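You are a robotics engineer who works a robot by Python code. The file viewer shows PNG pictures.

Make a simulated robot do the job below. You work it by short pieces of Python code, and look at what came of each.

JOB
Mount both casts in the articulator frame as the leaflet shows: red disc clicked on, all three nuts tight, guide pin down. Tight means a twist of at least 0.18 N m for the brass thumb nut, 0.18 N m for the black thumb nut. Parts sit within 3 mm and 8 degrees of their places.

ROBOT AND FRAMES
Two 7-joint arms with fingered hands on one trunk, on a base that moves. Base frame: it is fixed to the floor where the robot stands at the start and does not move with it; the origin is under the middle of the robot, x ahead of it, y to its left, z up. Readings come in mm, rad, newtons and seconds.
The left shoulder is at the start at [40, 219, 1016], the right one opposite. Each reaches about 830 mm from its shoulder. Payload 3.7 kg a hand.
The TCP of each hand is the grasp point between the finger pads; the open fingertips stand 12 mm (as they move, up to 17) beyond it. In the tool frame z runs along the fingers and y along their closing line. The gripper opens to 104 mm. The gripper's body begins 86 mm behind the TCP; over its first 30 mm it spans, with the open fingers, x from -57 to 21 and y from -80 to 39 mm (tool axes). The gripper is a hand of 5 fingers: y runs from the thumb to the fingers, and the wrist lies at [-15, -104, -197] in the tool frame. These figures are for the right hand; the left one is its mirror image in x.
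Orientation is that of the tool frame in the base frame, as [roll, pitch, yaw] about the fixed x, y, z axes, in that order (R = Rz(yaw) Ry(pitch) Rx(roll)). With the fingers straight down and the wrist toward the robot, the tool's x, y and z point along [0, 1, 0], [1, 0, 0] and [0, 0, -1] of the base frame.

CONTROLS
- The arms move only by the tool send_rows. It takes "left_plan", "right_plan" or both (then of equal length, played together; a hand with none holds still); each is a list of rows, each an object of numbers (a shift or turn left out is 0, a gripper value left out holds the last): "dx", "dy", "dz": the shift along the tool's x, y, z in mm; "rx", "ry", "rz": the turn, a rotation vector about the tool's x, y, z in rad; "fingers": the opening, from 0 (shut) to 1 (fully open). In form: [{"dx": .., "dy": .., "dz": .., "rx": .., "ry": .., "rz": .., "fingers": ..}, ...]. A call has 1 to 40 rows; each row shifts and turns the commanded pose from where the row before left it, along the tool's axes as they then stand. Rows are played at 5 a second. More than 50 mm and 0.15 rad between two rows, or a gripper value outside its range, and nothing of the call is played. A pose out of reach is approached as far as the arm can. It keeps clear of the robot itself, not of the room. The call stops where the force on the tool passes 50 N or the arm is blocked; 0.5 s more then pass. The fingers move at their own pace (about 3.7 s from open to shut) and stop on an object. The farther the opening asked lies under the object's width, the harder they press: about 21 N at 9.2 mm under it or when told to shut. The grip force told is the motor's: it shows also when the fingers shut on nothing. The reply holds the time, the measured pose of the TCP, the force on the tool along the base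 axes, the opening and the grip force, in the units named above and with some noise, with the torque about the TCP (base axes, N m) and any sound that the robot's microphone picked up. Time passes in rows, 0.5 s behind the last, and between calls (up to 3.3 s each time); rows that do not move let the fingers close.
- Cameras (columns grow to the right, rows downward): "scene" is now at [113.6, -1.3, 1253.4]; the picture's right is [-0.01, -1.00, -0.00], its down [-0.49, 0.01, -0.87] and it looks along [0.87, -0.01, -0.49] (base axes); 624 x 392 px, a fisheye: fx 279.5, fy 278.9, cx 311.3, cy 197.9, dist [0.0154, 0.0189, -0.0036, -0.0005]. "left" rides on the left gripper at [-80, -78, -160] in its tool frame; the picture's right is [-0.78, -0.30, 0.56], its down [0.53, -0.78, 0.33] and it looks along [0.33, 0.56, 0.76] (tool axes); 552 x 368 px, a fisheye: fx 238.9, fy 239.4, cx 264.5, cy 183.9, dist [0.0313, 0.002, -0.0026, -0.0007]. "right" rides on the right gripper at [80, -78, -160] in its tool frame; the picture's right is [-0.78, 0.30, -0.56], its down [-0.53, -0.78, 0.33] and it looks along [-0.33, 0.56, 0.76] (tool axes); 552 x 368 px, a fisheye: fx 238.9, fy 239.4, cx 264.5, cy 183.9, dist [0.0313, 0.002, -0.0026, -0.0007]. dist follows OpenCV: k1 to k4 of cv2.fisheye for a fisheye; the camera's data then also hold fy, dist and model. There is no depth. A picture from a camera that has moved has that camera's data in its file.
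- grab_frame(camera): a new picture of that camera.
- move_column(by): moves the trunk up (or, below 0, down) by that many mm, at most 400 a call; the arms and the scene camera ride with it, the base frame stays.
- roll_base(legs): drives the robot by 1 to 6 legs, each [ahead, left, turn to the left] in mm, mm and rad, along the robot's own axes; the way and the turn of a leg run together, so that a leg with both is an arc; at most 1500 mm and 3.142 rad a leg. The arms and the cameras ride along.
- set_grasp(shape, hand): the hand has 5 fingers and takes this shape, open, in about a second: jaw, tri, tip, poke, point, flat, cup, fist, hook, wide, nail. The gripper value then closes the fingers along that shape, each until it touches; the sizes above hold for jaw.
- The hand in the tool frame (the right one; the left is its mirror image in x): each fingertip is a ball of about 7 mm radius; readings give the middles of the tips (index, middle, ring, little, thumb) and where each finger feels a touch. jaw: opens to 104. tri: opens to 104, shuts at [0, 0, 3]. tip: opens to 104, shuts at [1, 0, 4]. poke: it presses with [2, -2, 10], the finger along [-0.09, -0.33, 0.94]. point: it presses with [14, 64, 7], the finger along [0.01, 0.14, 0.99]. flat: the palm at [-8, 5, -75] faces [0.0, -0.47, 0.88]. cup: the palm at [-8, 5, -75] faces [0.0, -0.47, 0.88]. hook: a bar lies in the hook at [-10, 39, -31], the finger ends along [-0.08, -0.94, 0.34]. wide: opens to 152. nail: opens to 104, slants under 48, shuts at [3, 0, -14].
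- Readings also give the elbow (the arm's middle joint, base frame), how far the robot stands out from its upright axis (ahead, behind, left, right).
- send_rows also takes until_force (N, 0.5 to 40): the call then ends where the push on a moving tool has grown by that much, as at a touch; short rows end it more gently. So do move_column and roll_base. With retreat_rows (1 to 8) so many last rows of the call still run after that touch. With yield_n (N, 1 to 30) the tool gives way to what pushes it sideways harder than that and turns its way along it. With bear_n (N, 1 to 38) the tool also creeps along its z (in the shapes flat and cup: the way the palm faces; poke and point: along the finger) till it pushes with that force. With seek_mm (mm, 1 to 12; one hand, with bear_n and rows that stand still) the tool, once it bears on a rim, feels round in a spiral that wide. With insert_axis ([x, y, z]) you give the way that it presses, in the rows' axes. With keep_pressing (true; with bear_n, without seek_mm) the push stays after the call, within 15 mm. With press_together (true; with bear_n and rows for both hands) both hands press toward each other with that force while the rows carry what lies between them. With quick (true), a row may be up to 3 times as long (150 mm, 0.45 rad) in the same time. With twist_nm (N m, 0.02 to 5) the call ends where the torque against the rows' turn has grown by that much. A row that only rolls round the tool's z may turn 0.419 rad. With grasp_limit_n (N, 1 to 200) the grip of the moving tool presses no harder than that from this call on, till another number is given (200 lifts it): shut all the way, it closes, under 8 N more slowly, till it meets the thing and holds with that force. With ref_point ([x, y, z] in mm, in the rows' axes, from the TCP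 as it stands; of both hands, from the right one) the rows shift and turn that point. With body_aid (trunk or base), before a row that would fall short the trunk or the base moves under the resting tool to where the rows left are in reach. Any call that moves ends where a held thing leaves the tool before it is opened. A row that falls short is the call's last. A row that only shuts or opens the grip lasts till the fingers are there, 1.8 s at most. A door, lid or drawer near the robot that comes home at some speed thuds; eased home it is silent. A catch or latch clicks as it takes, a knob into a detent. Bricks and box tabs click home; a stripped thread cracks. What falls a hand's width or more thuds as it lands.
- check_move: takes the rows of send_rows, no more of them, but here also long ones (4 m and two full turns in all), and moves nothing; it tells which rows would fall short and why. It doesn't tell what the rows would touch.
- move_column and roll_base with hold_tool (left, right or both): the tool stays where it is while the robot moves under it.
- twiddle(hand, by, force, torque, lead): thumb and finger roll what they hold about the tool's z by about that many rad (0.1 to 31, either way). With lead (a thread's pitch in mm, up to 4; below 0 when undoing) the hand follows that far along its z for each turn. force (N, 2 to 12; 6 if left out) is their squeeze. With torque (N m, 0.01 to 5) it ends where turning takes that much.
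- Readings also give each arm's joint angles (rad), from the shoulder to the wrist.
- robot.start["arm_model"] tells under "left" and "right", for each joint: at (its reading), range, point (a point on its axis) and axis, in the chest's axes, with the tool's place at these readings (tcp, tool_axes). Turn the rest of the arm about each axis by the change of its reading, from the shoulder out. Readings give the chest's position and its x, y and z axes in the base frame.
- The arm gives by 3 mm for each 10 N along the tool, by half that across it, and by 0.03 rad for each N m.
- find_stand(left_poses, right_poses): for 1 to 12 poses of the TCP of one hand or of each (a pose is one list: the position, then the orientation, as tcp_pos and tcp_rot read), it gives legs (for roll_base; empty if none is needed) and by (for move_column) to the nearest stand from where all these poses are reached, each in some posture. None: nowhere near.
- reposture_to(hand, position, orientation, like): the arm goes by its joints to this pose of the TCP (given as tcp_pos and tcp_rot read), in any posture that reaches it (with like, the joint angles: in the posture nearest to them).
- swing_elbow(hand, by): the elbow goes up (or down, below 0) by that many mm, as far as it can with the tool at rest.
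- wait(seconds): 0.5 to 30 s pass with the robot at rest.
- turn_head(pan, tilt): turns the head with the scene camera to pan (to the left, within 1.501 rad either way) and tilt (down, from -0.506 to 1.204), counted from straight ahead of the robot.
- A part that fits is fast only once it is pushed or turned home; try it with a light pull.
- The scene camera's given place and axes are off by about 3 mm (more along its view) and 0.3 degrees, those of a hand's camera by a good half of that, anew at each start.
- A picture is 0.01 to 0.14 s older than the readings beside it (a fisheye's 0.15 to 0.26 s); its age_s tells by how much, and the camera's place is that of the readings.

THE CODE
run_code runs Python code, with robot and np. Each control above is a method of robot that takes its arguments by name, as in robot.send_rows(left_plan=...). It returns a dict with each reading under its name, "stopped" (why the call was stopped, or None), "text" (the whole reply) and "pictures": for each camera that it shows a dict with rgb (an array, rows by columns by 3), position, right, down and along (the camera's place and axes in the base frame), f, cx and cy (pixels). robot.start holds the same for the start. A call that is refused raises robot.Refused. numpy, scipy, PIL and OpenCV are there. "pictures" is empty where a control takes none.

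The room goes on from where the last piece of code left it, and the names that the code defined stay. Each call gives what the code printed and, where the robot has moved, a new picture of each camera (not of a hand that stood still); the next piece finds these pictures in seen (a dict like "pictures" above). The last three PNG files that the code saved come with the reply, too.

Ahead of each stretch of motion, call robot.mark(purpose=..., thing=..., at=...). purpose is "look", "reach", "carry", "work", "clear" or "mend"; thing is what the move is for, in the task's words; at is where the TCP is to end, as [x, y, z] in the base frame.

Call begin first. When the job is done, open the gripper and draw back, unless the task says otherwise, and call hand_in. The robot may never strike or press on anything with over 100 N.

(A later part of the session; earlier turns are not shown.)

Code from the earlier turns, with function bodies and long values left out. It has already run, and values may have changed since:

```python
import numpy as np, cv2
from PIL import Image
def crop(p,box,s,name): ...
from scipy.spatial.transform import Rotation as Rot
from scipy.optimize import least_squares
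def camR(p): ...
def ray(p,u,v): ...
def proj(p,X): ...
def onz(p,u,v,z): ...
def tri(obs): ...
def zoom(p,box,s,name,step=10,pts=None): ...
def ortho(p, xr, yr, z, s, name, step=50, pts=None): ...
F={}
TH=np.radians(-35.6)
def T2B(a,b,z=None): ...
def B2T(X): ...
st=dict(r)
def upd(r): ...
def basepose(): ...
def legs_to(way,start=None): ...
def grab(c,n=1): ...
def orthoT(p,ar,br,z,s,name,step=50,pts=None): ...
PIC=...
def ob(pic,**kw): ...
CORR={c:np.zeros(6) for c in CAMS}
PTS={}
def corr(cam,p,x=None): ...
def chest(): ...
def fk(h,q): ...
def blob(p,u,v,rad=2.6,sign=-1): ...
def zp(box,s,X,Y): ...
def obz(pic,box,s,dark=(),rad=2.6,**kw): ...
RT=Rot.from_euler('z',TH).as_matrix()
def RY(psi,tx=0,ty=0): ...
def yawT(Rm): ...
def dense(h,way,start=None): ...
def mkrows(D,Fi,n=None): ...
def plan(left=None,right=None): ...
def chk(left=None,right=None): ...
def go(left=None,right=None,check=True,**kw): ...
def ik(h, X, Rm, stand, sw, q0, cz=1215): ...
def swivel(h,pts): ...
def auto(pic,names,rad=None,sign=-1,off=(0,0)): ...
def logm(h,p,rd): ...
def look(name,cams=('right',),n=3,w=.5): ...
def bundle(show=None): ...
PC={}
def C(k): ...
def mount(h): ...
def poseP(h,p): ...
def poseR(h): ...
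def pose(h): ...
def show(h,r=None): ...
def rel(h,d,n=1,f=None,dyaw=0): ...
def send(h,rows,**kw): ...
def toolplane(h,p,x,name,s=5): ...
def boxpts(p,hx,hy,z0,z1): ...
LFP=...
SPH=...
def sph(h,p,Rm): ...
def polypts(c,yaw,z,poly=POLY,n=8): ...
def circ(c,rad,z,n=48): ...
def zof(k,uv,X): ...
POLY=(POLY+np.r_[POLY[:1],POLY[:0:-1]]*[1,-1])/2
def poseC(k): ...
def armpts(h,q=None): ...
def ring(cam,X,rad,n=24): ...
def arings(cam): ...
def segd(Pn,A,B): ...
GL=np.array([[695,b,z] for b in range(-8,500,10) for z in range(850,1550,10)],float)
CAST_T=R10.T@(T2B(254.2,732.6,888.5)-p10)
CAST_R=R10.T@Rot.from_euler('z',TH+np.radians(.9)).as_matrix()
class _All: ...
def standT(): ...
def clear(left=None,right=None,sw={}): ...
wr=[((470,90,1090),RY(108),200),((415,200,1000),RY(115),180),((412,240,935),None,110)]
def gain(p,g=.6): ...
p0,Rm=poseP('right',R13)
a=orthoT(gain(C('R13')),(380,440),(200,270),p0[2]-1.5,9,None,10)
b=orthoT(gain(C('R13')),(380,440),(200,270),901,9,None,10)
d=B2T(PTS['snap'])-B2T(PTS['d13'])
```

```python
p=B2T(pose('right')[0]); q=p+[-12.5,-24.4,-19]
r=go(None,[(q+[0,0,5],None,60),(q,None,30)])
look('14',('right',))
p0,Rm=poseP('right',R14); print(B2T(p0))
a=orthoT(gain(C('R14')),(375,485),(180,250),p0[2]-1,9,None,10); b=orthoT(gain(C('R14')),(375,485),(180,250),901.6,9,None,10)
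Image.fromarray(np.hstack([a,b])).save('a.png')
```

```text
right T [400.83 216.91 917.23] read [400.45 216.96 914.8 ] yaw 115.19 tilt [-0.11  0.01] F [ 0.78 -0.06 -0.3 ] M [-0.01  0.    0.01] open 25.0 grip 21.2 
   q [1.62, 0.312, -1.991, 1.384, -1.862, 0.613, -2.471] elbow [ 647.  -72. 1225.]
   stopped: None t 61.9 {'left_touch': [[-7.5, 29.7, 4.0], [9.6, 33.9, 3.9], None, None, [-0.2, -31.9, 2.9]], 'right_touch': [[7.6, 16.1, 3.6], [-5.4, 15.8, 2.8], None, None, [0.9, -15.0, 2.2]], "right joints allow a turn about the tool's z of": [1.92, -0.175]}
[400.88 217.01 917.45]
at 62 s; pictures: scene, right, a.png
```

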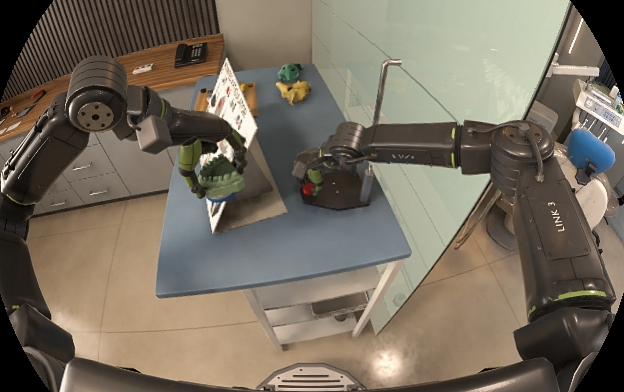

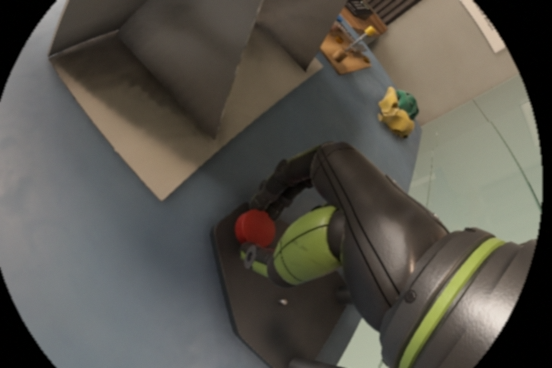

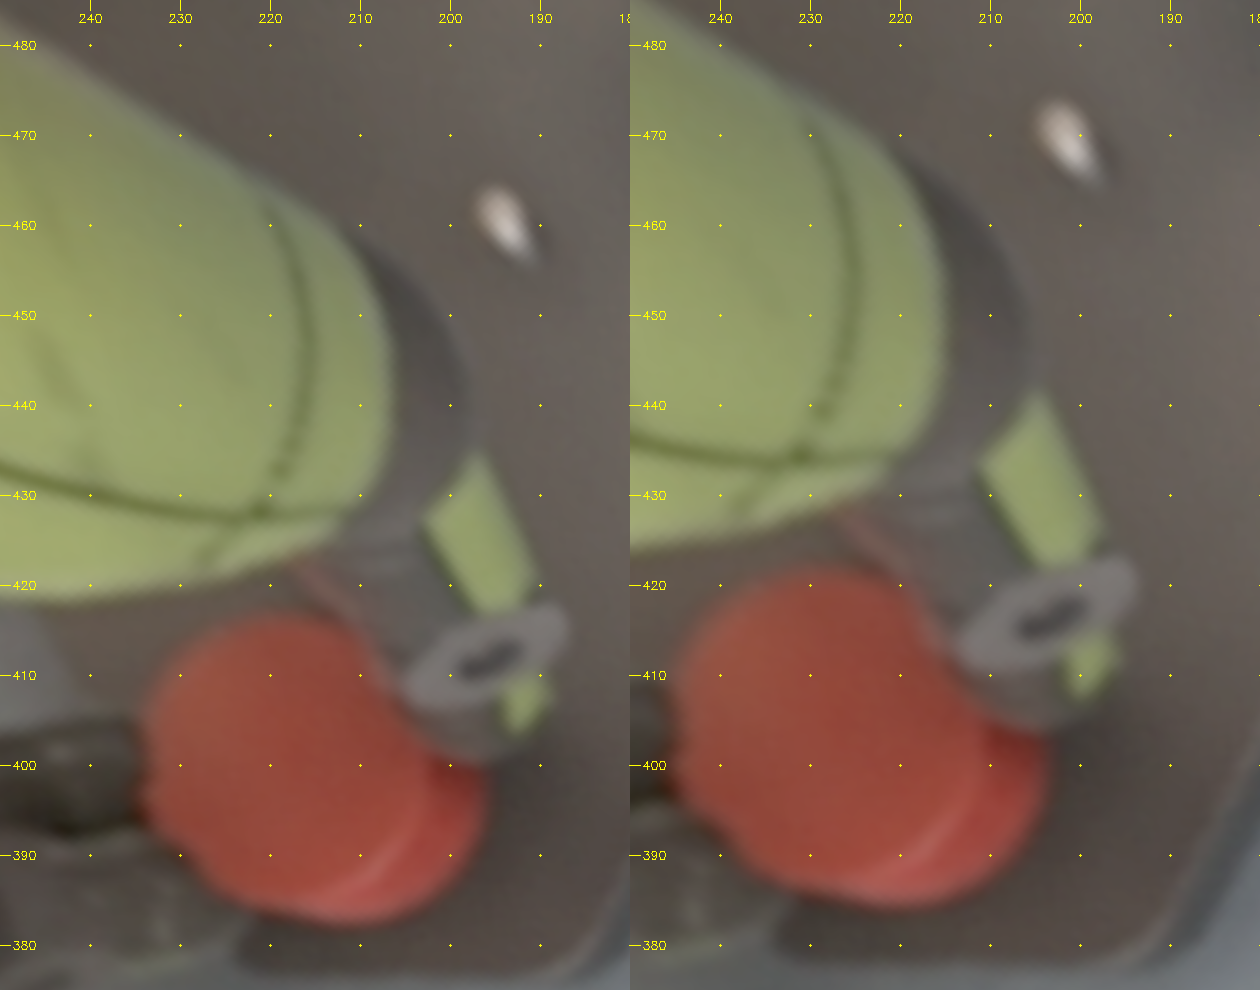

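```python
def show(h,r=None):
    p,Rm=pose(h); ps=yawT(Rm); tl=np.degrees(Rot.from_matrix(RY(ps).T@Rm).as_rotvec())
    print(h,'T',B2T(p),'read',B2T(st[h+'_tcp_pos']),'yaw %.2f'%ps,'tilt',tl[:2],'F',RT.T@np.array(st[h+'_wrist_force']),'M',RT.T@np.array(st[h+'_torque']),'open',st[h+'_opening'],'grip',st[h+'_grasp_force'],'\n   q',st[h+'_joint angles'],'elbow',B2T(st[h+'_elbow']).round())
    if r is not None:
        oh='left' if h=='right' else 'right'
        ex={k:v for k,v in r.items() if k not in robot.start and k!='text' and not k.startswith(oh) and not k.startswith('stopped')}
        print('   stopped:',r['stopped'],'t',r.get('time'),ex)
robot.mark(purpose="work",thing="red disc",at=T2B(399,216,906).tolist())
r=send('right',rel('right',[0,0,-12],8),until_force=4)
```

```text
right T [399.13 216.08 908.78] read [399.82 215.77 907.6 ] yaw 115.18 tilt [-0.12 -0.01] F [-0.44 -0.93  2.3 ] M [ 0.03 -0.03 -0.01] open 24.9 grip 20.7 
   q [1.613, 0.298, -2.014, 1.372, -1.869, 0.59, -2.457] elbow [ 644.  -71. 1221.]
   stopped: stopped in row 8 (right hand): the force on the tool changed by as much as was asked; the commanded pose now lies on the row's line, as far along as the tool got t 64.6 {'right_touch': [[5.9, 16.3, 3.3], [-7.0, 14.8, 2.9], None, None, [1.6, -15.4, 2.8]], "right joints allow a turn about the tool's z of": [1.92, 0.0]}
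at 65 s; pictures: scene, right
```

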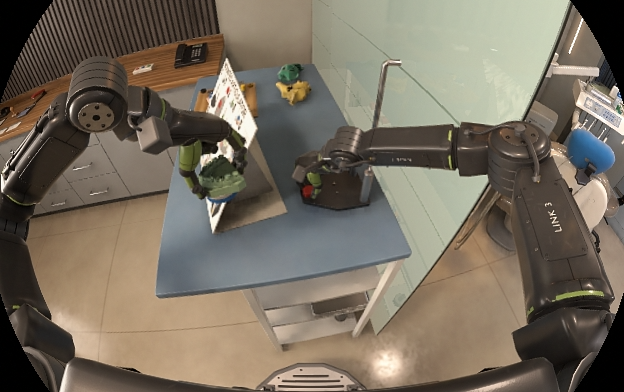

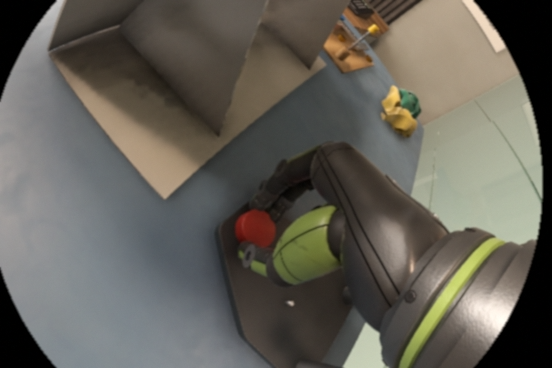

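```python
r=send('right',rel('right',[0,0,-10],10),until_force=18)
print(r['right_fingertips'])
zoom(gain(grab('right',2)),(190,170,340,320),6,'a.png',10)
```

```text
right T [399.19 215.54 906.13] read [398.96 215.77 905.1 ] yaw 115.10 tilt [-0.17  0.15] F [ 2.31 -4.25 16.2 ] M [-0.3  -0.04 -0.09] open 25.4 grip 21.0 
   q [1.602, 0.293, -2.012, 1.354, -1.862, 0.585, -2.468] elbow [ 642.  -71. 1217.]
   stopped: None t 66.8 {'right_touch': [[6.7, 14.6, 3.8], [-7.6, 14.4, 2.6], None, None, [2.6, -17.5, 5.1]], "right joints allow a turn about the tool's z of": [1.92, 0.0], 'heard': 'snap'}
[[9.4, 19.2, 2.8], [-8.6, 17.7, 2.8], [-25.1, -4.7, -66.2], [-37.7, -5.4, -69.1], [1.8, -19.9, 1.9]]
at 67 s; pictures: scene, a.png
```

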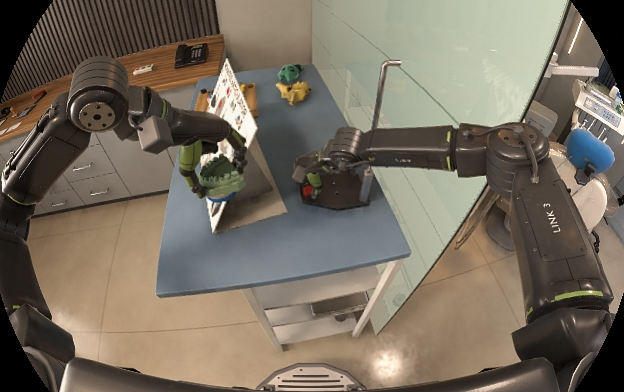

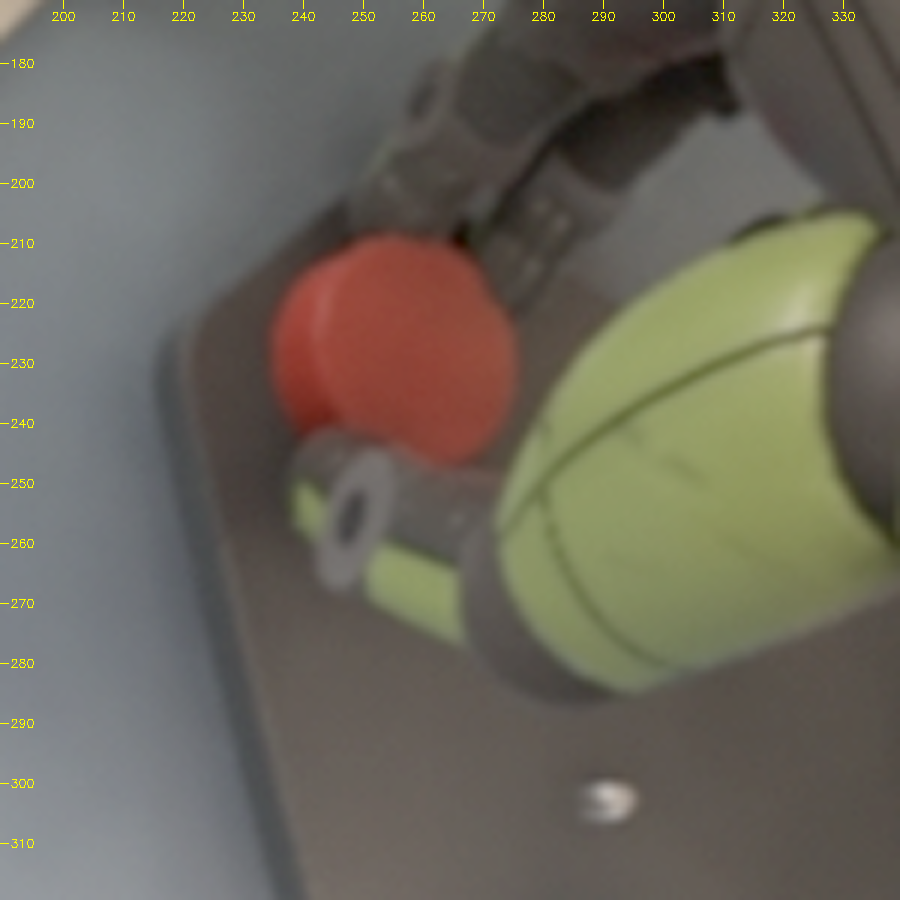

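```python
r=send('right',rel('right',[0,0,-0]+np.array([0,0,7.5]),4)+[{},{},{}])
```

```text
right T [399.77 215.28 906.56] read [399.14 214.67 906.2 ] yaw 115.03 tilt [-0.06 -0.06] F [ 1.67 -3.36  2.8 ] M [-0.08 -0.07 -0.03] open 25.3 grip 21.5 
   q [1.607, 0.298, -2.014, 1.37, -1.874, 0.588, -2.452] elbow [ 643.  -70. 1218.]
   stopped: None t 68.3 {'right_mean force': [-1.44, -2.43, 3.64], 'right_touch': [[6.0, 14.6, 3.2], [-7.8, 15.4, 3.1], None, None, [0.7, -14.9, 2.0]], "right joints allow a turn about the tool's z of": [1.92, 0.0]}
at 68 s; pictures: scene
```

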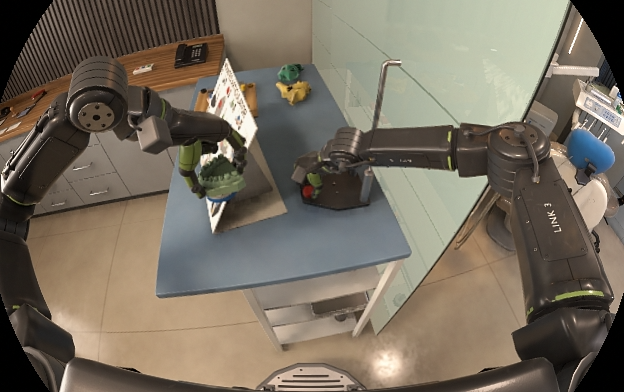

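```python
r=send('right',rel('right',[0,0,4.5],3)+[{},{},{}])
zoom(gain(grab('right',2)),(190,170,340,320),6,'a.png',10)
```

```text
right T [397.58 215.34 907.51] read [399.89 216.19 907.  ] yaw 115.08 tilt [-0.01  0.  ] F [-0.38 -2.73 -3.8 ] M [ 0.02  0.   -0.02] open 24.9 grip 21.2 
   q [1.611, 0.298, -2.012, 1.372, -1.869, 0.593, -2.457] elbow [ 642.  -74. 1224.]
   stopped: None t 69.6 {'right_mean force': [-2.14, -1.89, -3.17], 'right_touch': [[5.6, 15.9, 3.2], [-8.0, 15.5, 3.1], None, None, [-0.4, -15.2, 2.4]], "right joints allow a turn about the tool's z of": [1.92, 0.0]}
at 70 s; pictures: scene, a.png
```

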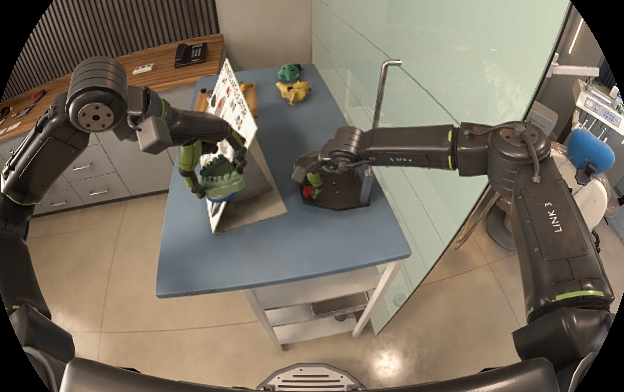

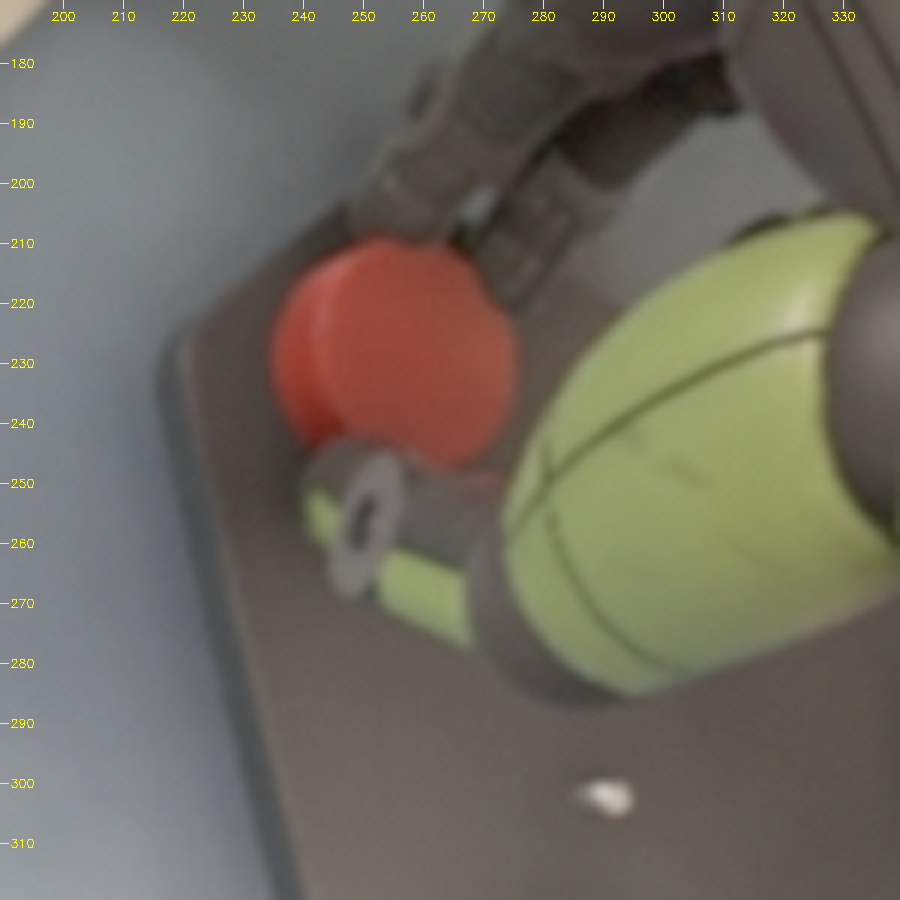

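```python
def RB(ahead,left,z,stand=None):
    a,b,hd=stand or standT(); c,s=np.cos(np.radians(hd)),np.sin(np.radians(hd)); return np.array([a+c*ahead-s*left,b+s*ahead+c*left,z])
robot.mark(purpose="clear",thing="red disc",at=T2B(*RB(335,-30,1040)).tolist())
r=send('right',rel('right',[0,0,-1.5],1,f=.45)+[{},{},{}])
p=B2T(pose('right')[0]); hd=standT()[2]
wr=[(p+[0,0,50],None,100),(p+[5,-60,120],None,180),(RB(335,-30,1040),RY(hd+25),200)]
wl=[(RB(365,185,1080),RY(hd-76),200)]
if clear(wl,wr)>20:
    r=go(wl,wr)
```

```text
right T [399.54 215.67 908.06] read [399.55 217.18 908.1 ] yaw 114.99 tilt [-0.15  0.03] F [ 0.53 -0.23  0.2 ] M [-0.01 -0.01 -0.02] open 47.8 grip 0.1 
   q [1.613, 0.3, -2.012, 1.375, -1.874, 0.592, -2.454] elbow [ 642.  -74. 1224.]
   stopped: None t 70.9 {'right_mean force': [0.05, 0.08, -0.31], "right joints allow a turn about the tool's z of": [1.92, 0.0]}
clearance {'left-leaf': (56, 0.03), 'left-glass': (413, 0.0), 'right-leaf': (80, 0.28), 'right-glass': (23, 0.08), 'hh': (66, 0.28)} swivel {'left': 73, 'right': 111}
left T [ 175.54   42.6  1080.52] read [ 174.81   42.02 1081.1 ] yaw 2.75 tilt [-0.18 -0.24] F [-1.35 -0.35 -2.  ] M [-0.01  0.01  0.01] open 53.7 grip 18.4 
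   q [1.243, 1.169, -0.951, 2.15, 1.866, -1.297, -0.358] elbow [-176.  -78. 1182.]
   stopped: None t 74.4 {'left_touch': [[-7.9, 30.3, 4.3], [10.7, 34.2, 4.1], None, None, [1.6, -31.3, 2.7]], "left joints allow a turn about the tool's z of": [2.967, -3.316]}
right T [ 378.23  -27.73 1039.02] read [ 378.41  -29.17 1039.  ] yaw 103.41 tilt [ 0.14 -0.15] F [ 0.27 -0.55 -0.2 ] M [ 0.01 -0.01  0.  ] open 47.7 grip 0.0 
   q [2.016, 0.51, -1.89, 2.445, -2.075, 1.197, -1.487] elbow [ 695. -132. 1334.]
   stopped: None t 74.4 {"right joints allow a turn about the tool's z of": [5.411, -0.873]}
at 74 s; pictures: scene, right, left
```

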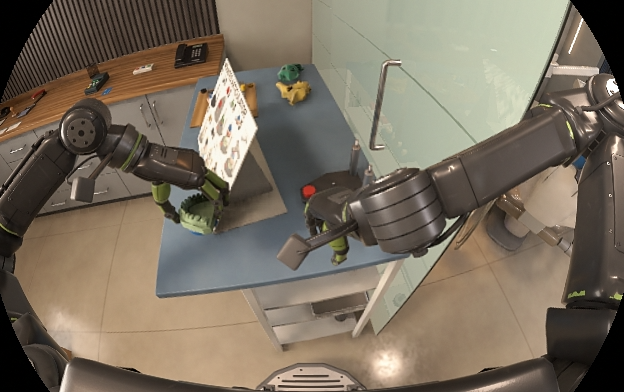

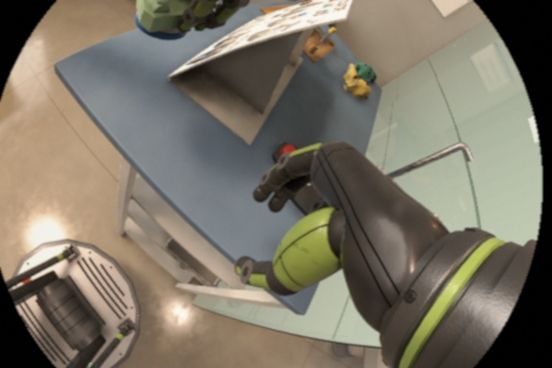

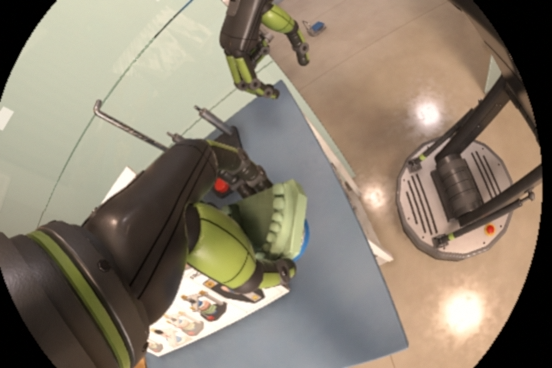

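```python
robot.mark(purpose="carry",thing="green lower cast",at=T2B(471,211,925).tolist())
r=upd(robot.roll_base(legs=legs_to([(490,-345,84)]))); print(r['stopped'],standT())
look('15',('scene','right','left')); show('left'); show('right')
wl=[((471,150,1060),RY(14),150),((471,211,1045),None,120),((471,211,940),None,100)]
for sw in (73,50,30,15): clear(wl,None,{'left':sw})
chk(wl)
zoom(gain(R15),(150,90,290,210),7,'a.png',10,proj(C('R15'),np.array([PTS[n] for n in F])))
def castpts(h,p,t,Rr):
    p0,Rm=poseP(h,p); L_=[]
    for z in (17.3,34):
        L_+=[np.r_[POLY[i]+(POLY[(i+1)%7]-POLY[i])*s,z] for i in range(7) for s in np.arange(8)/8]
    L_+=[[28*np.cos(a),28*np.sin(a),0] for a in np.arange(48)*np.pi/24]
    return (np.array(L_)@Rr.T+t)@Rm.T+p0
zoom(L15,(210,160,330,290),8,'b.png',10,proj(C('L15'),castpts('left',L15,CAST_T,CAST_R)))
```

```text
None (np.float64(493.1625271021388), np.float64(-346.4746049312015), np.float64(84.30141258611998))
left T [ 347.43   36.81 1080.6 ] read [ 346.58   37.45 1082.  ] yaw 8.24 tilt [0.06 0.07] F [ 0.03  0.64 -2.5 ] M [-0.02 -0.   -0.01] open 53.7 grip 18.6 
   q [1.243, 1.166, -0.951, 2.152, 1.861, -1.3, -0.36] elbow [  10. -119. 1185.]
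right T [ 556.92  -13.52 1039.29] read [ 557.61  -13.04 1039.6 ] yaw 109.22 tilt [ 0.13 -0.19] F [0.86 0.   0.  ] M [-0.03 -0.04  0.01] open 47.7 grip 0.1 
   q [2.016, 0.51, -1.89, 2.445, -2.075, 1.196, -1.487] elbow [ 878.  -83. 1333.]
clearance {'left-leaf': (-2, 0.87), 'left-glass': (155, 1.0), 'right-leaf': (277, 1.0), 'right-glass': (59, 0.0), 'hh': (74, 0.28)} swivel {'left': 73, 'right': 112}
clearance {'left-leaf': (6, 0.82), 'left-glass': (155, 1.0), 'right-leaf': (277, 1.0), 'right-glass': (59, 0.0), 'hh': (74, 0.28)} swivel {'left': 50, 'right': 112}
clearance {'left-leaf': (17, 0.77), 'left-glass': (155, 1.0), 'right-leaf': (277, 1.0), 'right-glass': (59, 0.0), 'hh': (74, 0.28)} swivel {'left': 30, 'right': 112}
clearance {'left-leaf': (28, 0.77), 'left-glass': (155, 1.0), 'right-leaf': (277, 1.0), 'right-glass': (59, 0.0), 'hh': (74, 0.28)} swivel {'left': 15, 'right': 112}
16 rows: ['every row is in reach']
at 77 s; pictures: scene, right, left, a.png, b.png
```

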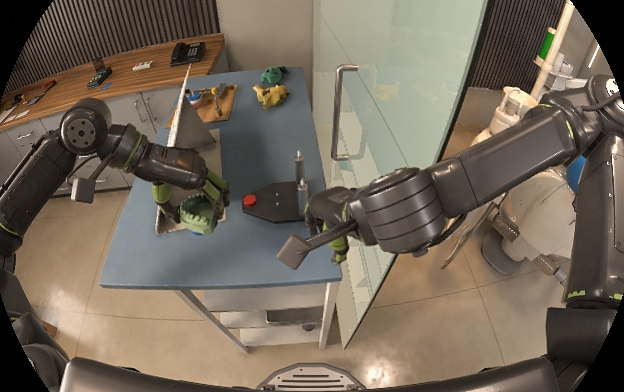

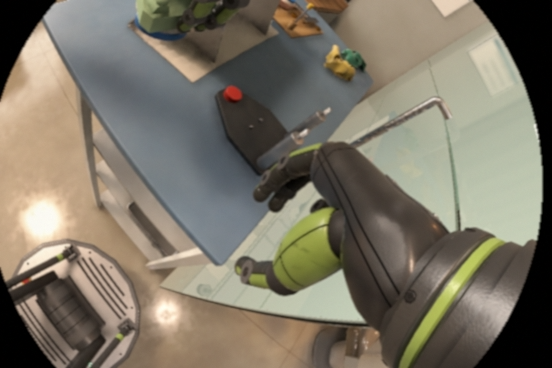

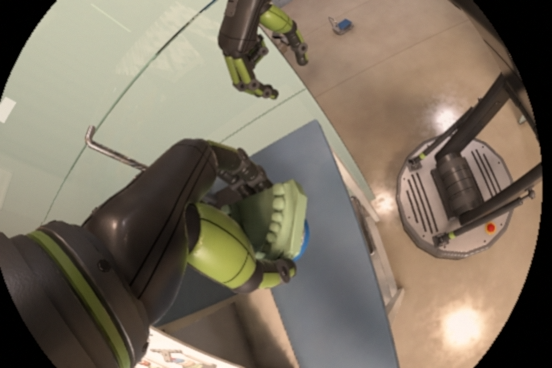

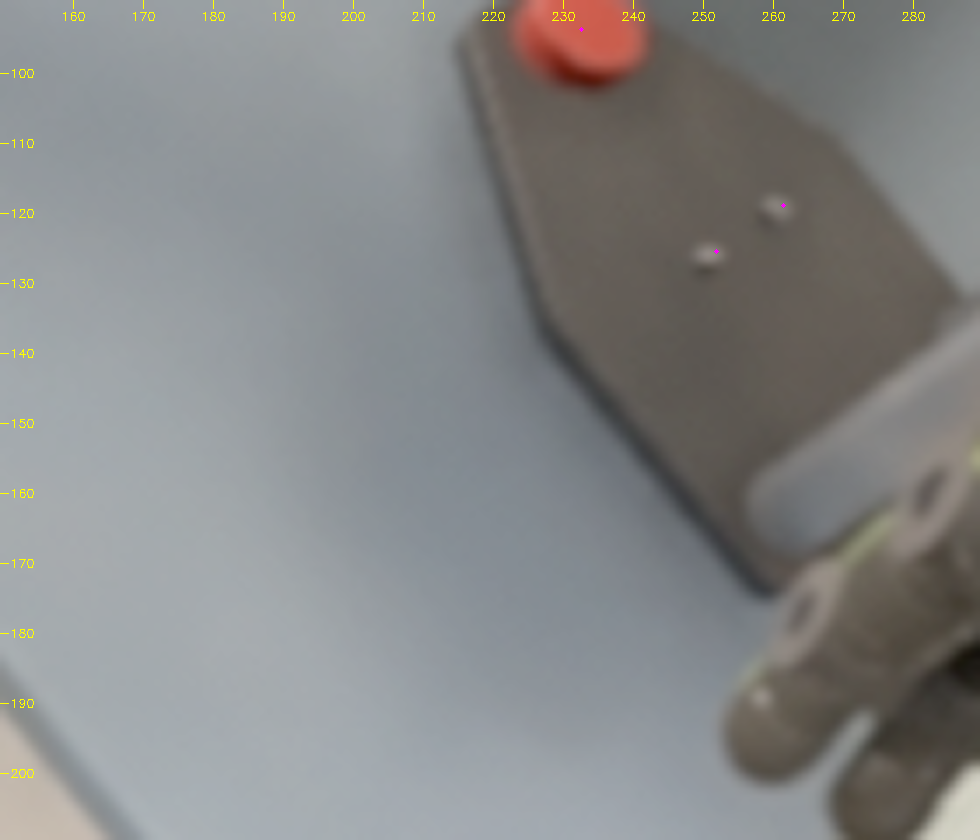

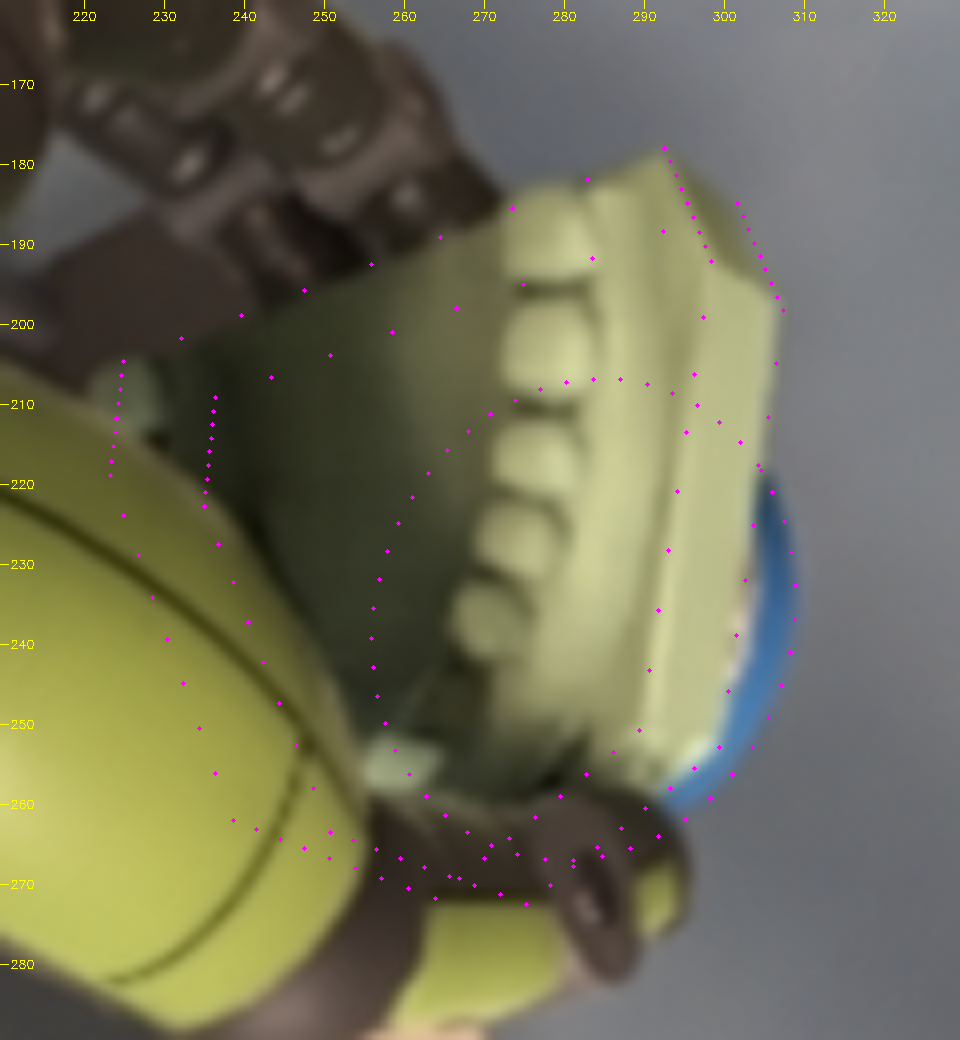

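```python
r=upd(robot.swing_elbow(hand='left',by=-200)); show('left',r)
wl=[((455,125,1048),RY(14),130)]
if clear(wl)>25:
    r=go(wl)
    clear([((472,211,1045),None,120),((472,211,940),None,100)])
```

```text
left T [ 347.9    36.72 1080.7 ] read [ 347.07   37.44 1082.1 ] yaw 8.31 tilt [-0.08 -0.01] F [-0.69 -0.24 -1.8 ] M [-0.02  0.05  0.02] open 53.7 grip 18.8 
   q [0.73, 0.583, -0.103, 2.152, 1.531, -2.0, -0.272] elbow [ 130.  -74. 1032.]
   stopped: None t 79.0 {'left_touch': [[-8.9, 29.8, 4.0], [10.0, 34.8, 3.8], None, None, [0.7, -30.8, 3.6]], 'left hand out of reach, approached as far as the arm can': 'row 1'}
clearance {'left-leaf': (74, 0.97), 'left-glass': (171, 1.0), 'right-leaf': (277, 0.0), 'right-glass': (59, 0.0), 'hh': (67, 0.64)} swivel {'left': 29, 'right': 112}
left T [ 454.39  123.17 1048.42] read [ 455.29  124.38 1049.3 ] yaw 13.93 tilt [0.37 0.37] F [-0.05 -0.28 -1.5 ] M [-0.06  0.01 -0.04] open 53.7 grip 19.0 
   q [0.963, 0.496, -0.597, 1.845, 1.29, -1.649, -0.248] elbow [ 167.  -28. 1068.]
   stopped: None t 80.9 {'left_touch': [[-8.2, 30.4, 4.3], [10.0, 34.8, 3.8], None, None, [1.6, -31.1, 3.6]], "left joints allow a turn about the tool's z of": [2.793, -3.491]}
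clearance {'left-leaf': (11, 0.72), 'left-glass': (154, 1.0), 'right-leaf': (277, 0.0), 'right-glass': (60, 0.0), 'hh': (72, 0.0)} swivel {'left': 44, 'right': 112}
at 81 s; pictures: scene, left
```

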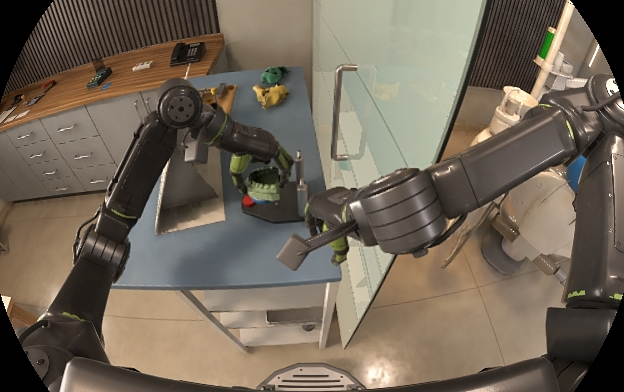

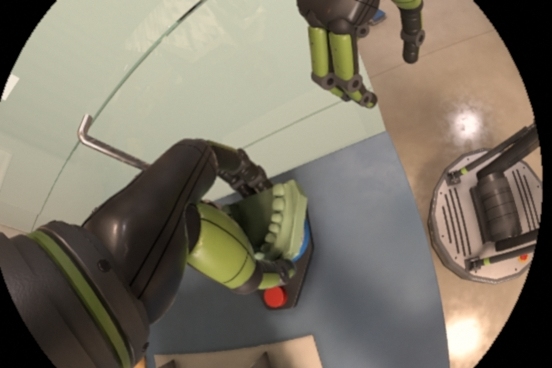

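```python
FC=(B2T(PTS['pinL'])+B2T(PTS['pinR']))/2; ax=(B2T(PTS['postL'])+B2T(PTS['postR']))/2-B2T(PTS['snap']); FY=np.degrees(np.arctan2(ax[1],ax[0])); print(FC,FY)
Rt=Rot.from_euler('z',TH+np.radians(FY)).as_matrix()@CAST_R.T; pt=B2T(T2B(FC[0],FC[1],895)-Rt@CAST_T); print(pt,yawT(Rt))
wl=[((450,205,1035),RY(42),130),((450,211,950),None,100),(pt+[0,0,15],Rt,40)]
for sw in (25,44,55,65): clear(wl,None,{'left':sw})
chk(wl)
```

```text
[469.62 215.93 901.59] -0.03464331075908176
[471.96 210.39 923.85] 13.792355157762177
clearance {'left-leaf': (23, 0.77), 'left-glass': (154, 1.0), 'right-leaf': (277, 0.0), 'right-glass': (60, 0.0), 'hh': (72, 0.0)} swivel {'left': 25, 'right': 112}
clearance {'left-leaf': (21, 1.0), 'left-glass': (154, 1.0), 'right-leaf': (277, 0.0), 'right-glass': (60, 0.0), 'hh': (72, 0.0)} swivel {'left': 44, 'right': 112}
clearance {'left-leaf': (13, 1.0), 'left-glass': (154, 1.0), 'right-leaf': (277, 0.0), 'right-glass': (60, 0.0), 'hh': (72, 0.0)} swivel {'left': 55, 'right': 112}
clearance {'left-leaf': (7, 1.0), 'left-glass': (154, 1.0), 'right-leaf': (277, 0.0), 'right-glass': (60, 0.0), 'hh': (72, 0.0)} swivel {'left': 65, 'right': 112}
15 rows: ['every row is in reach']
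at 81 s; pictures: scene
```

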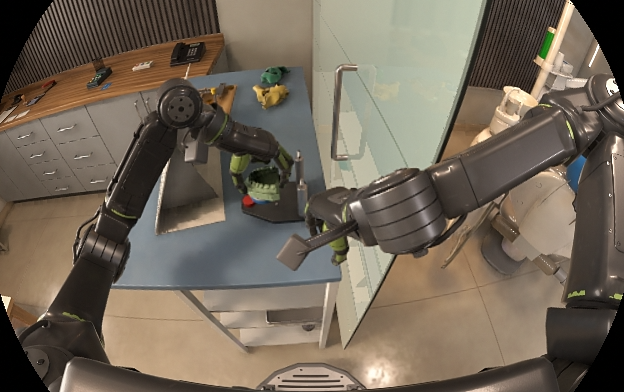

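```python
wl=[((452,198,1035),RY(42),130),((452,205,945),None,100)]
if clear(wl,None,{'left':55})>20:
    r=go(wl)
    clear([(pt+[0,0,13],Rt,40)])
```

```text
clearance {'left-leaf': (29, 0.92), 'left-glass': (171, 0.0), 'right-leaf': (277, 0.0), 'right-glass': (60, 0.0), 'hh': (72, 0.0)} swivel {'left': 55, 'right': 112}
left T [452.97 206.06 944.41] read [451.37 206.81 945.4 ] yaw 42.08 tilt [-0.09 -0.36] F [ 0.22  0.04 -1.1 ] M [ 0.02 -0.01  0.  ] open 53.7 grip 18.4 
   q [0.82, 0.461, -0.682, 1.656, 0.885, -1.365, -0.005] elbow [ 176.  -46. 1030.]
   stopped: None t 83.4 {'left_touch': [[-7.6, 30.0, 3.6], [10.0, 33.8, 4.2], None, None, [1.2, -32.5, 3.2]], "left joints allow a turn about the tool's z of": [1.745, -1.396]}
clearance {'left-leaf': (21, 1.0), 'left-glass': (154, 1.0), 'right-leaf': (277, 0.0), 'right-glass': (60, 0.0), 'hh': (81, 0.0)} swivel {'left': 45, 'right': 112}
at 83 s; pictures: scene, left
```

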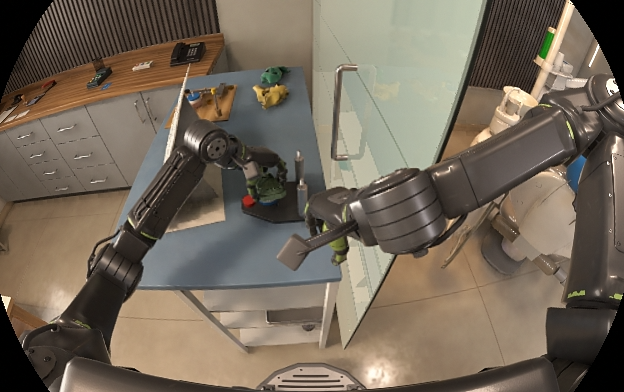

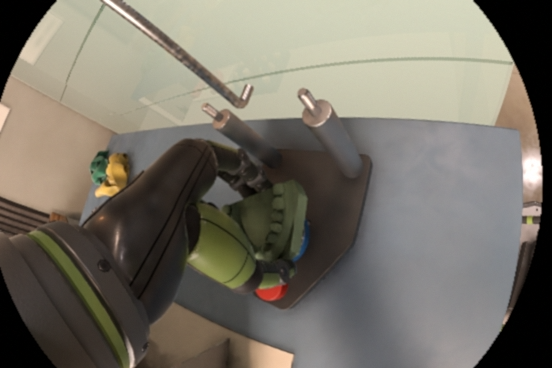

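```python
r=upd(robot.swing_elbow(hand='left',by=-45)); show('left')
wl=[(pt+[0,0,13],Rt,30)]
if clear(wl)>20:
    r=go(wl); clear()
    look('16',('left','right','scene'))
    zoom(gain(L16),(200,60,400,340),4.5,'a.png',10,proj(C('L16'),np.array([PTS[n] for n in F])))
    zoom(gain(R16),(200,60,340,180),8,'b.png',10,proj(C('R16'),np.array([PTS[n] for n in F])))
```

```text
left T [452.39 206.12 944.92] read [453.29 204.98 945.8 ] yaw 42.05 tilt [-0.15 -0.42] F [ 0.51 -0.37 -1.1 ] M [0.02 0.   0.04] open 53.7 grip 19.0 
   q [0.684, 0.244, -0.382, 1.656, 0.679, -1.555, -0.197] elbow [235. -66. 989.]
clearance {'left-leaf': (24, 0.49), 'left-glass': (154, 1.0), 'right-leaf': (278, 1.0), 'right-glass': (60, 1.0), 'hh': (83, 0.0)} swivel {'left': 25, 'right': 112}
left T [471.93 211.05 935.49] read [472.46 212.06 935.4 ] yaw 13.74 tilt [ 0.19 -0.04] F [ 0.4  -0.21 -2.  ] M [-0.02 -0.02  0.01] open 53.8 grip 19.3 
   q [0.813, 0.23, -0.435, 1.384, 0.977, -1.569, -0.702] elbow [ 243.  -39. 1018.]
   stopped: None t 86.0 {'left_touch': [[-6.8, 30.1, 3.6], [9.9, 33.5, 3.6], None, None, [0.2, -32.0, 3.1]], "left joints allow a turn about the tool's z of": [1.222, -2.269]}
clearance {'left-leaf': (33, 1.0), 'left-glass': (154, 1.0), 'right-leaf': (278, 1.0), 'right-glass': (59, 0.0), 'hh': (118, 0.0)} swivel {'left': 27, 'right': 112}
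at 87 s; pictures: scene, left, a.png, b.png
```

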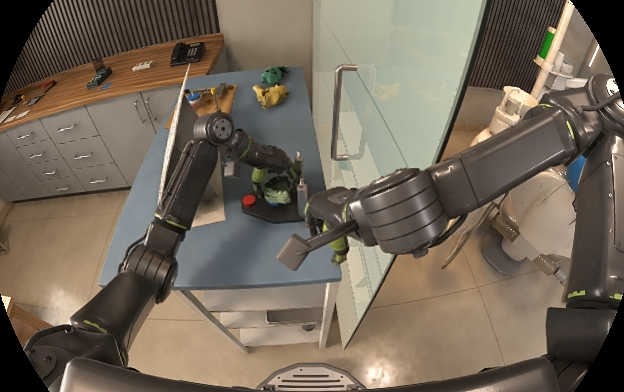

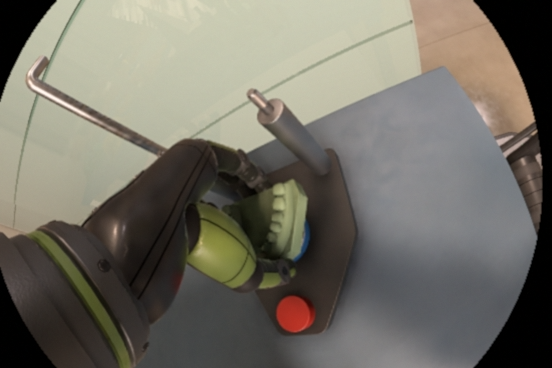

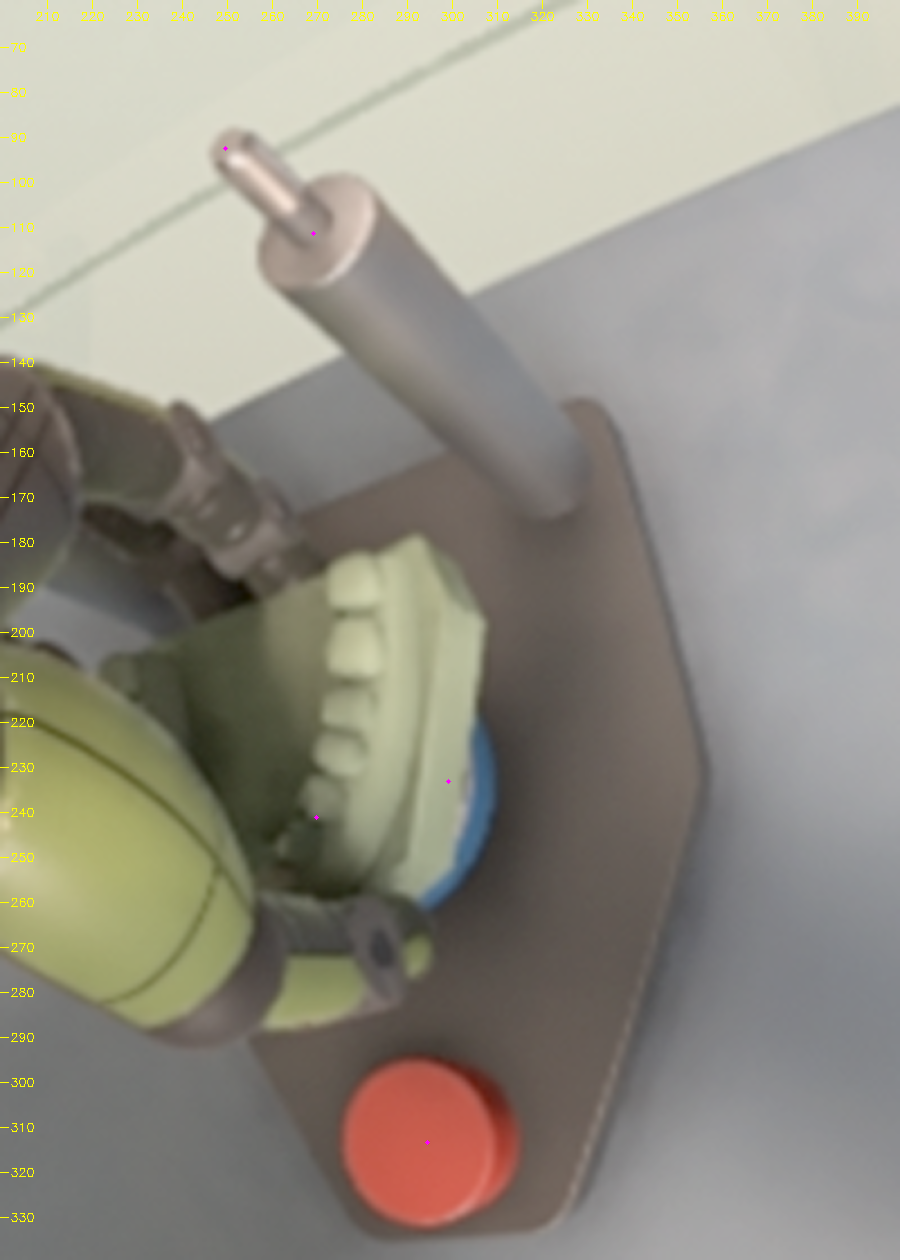

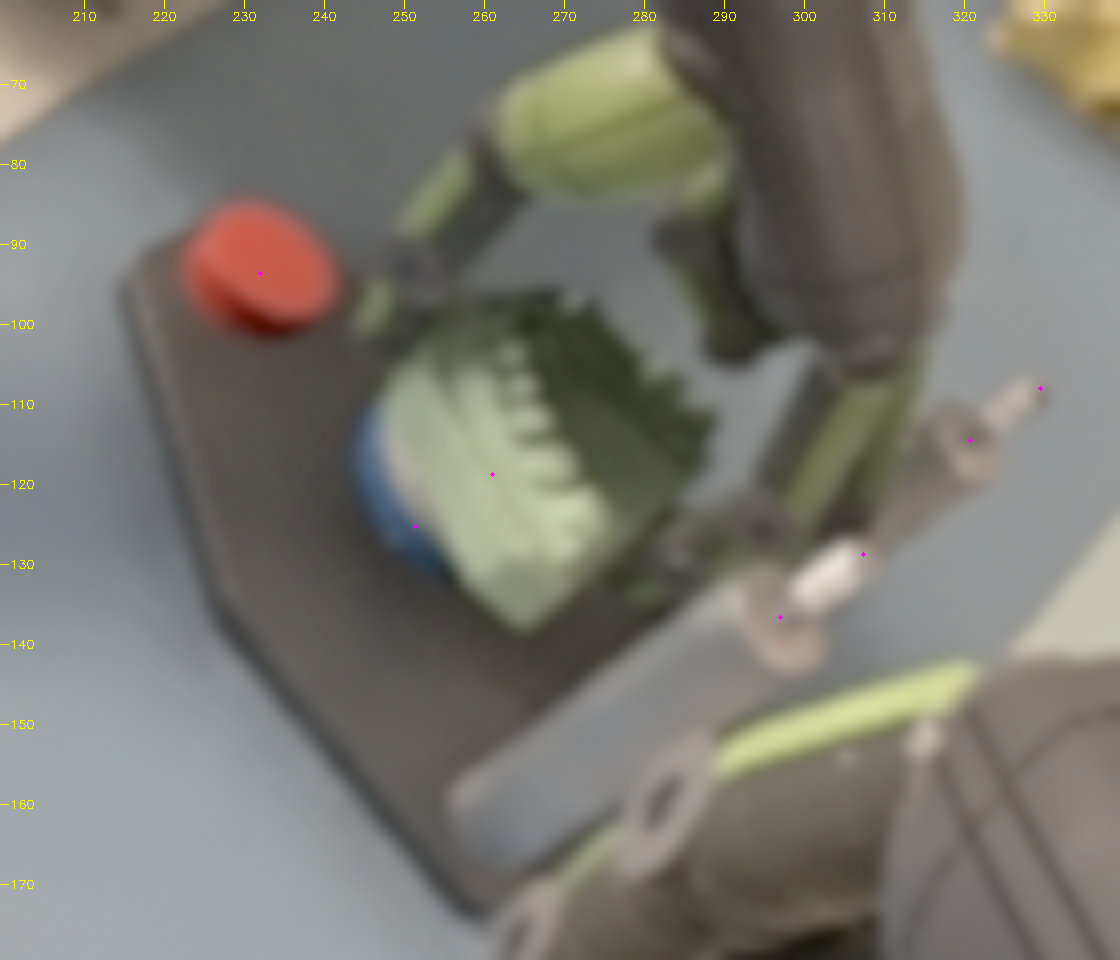

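```python
def refine(k,obs,sp=1.5,sr=.002):
    c,p=PIC[k]; X=np.array([o[0] for o in obs]); U=np.array([o[1] for o in obs]); sg=np.array([sp]*3+[sr]*3)
    s=least_squares(lambda x:np.r_[x/sg,((proj(corr(c,p,CORR[c]+x),X)-U)/.3).ravel()],np.zeros(6),x_scale=sg); PC[k]=s.x
    print(k,'shift',RT.T@camR(p)@s.x[:3],'res',(proj(C(k),X)-U).round(1).tolist())
PTS['dtop']=T2B(*B2T(PTS['snap'])[:2],905.3)
bx=(200,60)
refine('L16',[(PTS['dtop'],zp(bx,4.5,420,1141)),(PTS['postR'],zp(bx,4.5,318,231))])
p0,Rm=poseC('L16'); cb=B2T(p0+Rm@CAST_T); Rc_=RT.T@Rm@CAST_R; print(cb,FC,np.degrees(Rot.from_matrix(Rc_).as_rotvec()))
orthoT(gain(C('L16')),(370,560),(140,260),895,6,'a.png',10,[B2T(x) for x in np.vstack([circ(B2T(PTS['postR']),10,895),circ(B2T(PTS['snap']),16,895)])]);
```

```text
L16 shift [-0.62  0.47  0.68] res [[-0.0, 0.0], [0.0, -0.0]]
[469.11 216.99 907.62] [469.62 215.93 901.59] [-0.15  0.21  0.  ]
at 87 s; pictures: a.png
```

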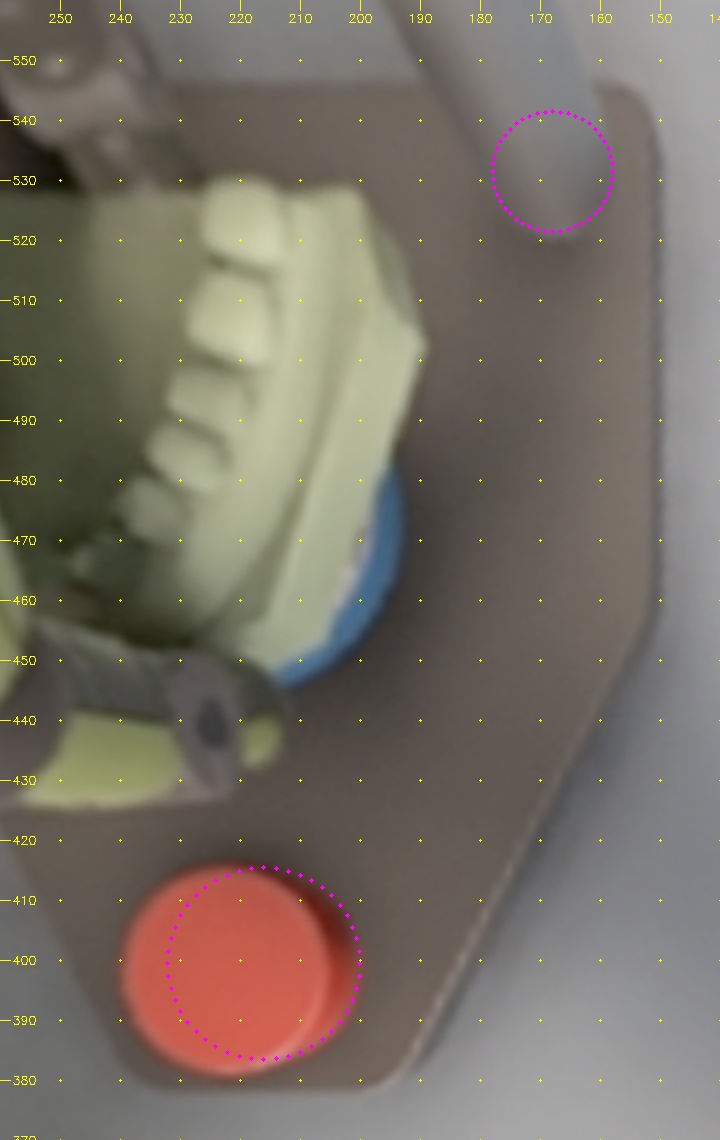

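```python
r=send('left',rel('left',[.5,-.9,-3],2)+rel('left',[0,0,-16],10),until_force=5)
```

```text
left T [472.08 210.55 930.64] read [471.89 209.07 931.6 ] yaw 13.95 tilt [ 0.11 -0.01] F [ 0.49  0.35 -1.3 ] M [ 0.01 -0.02 -0.04] open 54.4 grip 19.5 
   q [0.803, 0.229, -0.438, 1.388, 0.972, -1.56, -0.7] elbow [ 243.  -42. 1014.]
   stopped: stopped in row 7 (left hand): the force on the tool changed by as much as was asked; the commanded pose now lies on the row's line, as far along as the tool got t 88.3 {'left_touch': [[-8.4, 29.7, 4.4], [10.3, 34.7, 4.1], None, None, [0.7, -31.2, 2.5]], "left joints allow a turn about the tool's z of": [1.222, -2.269]}
at 88 s; pictures: scene, left
```

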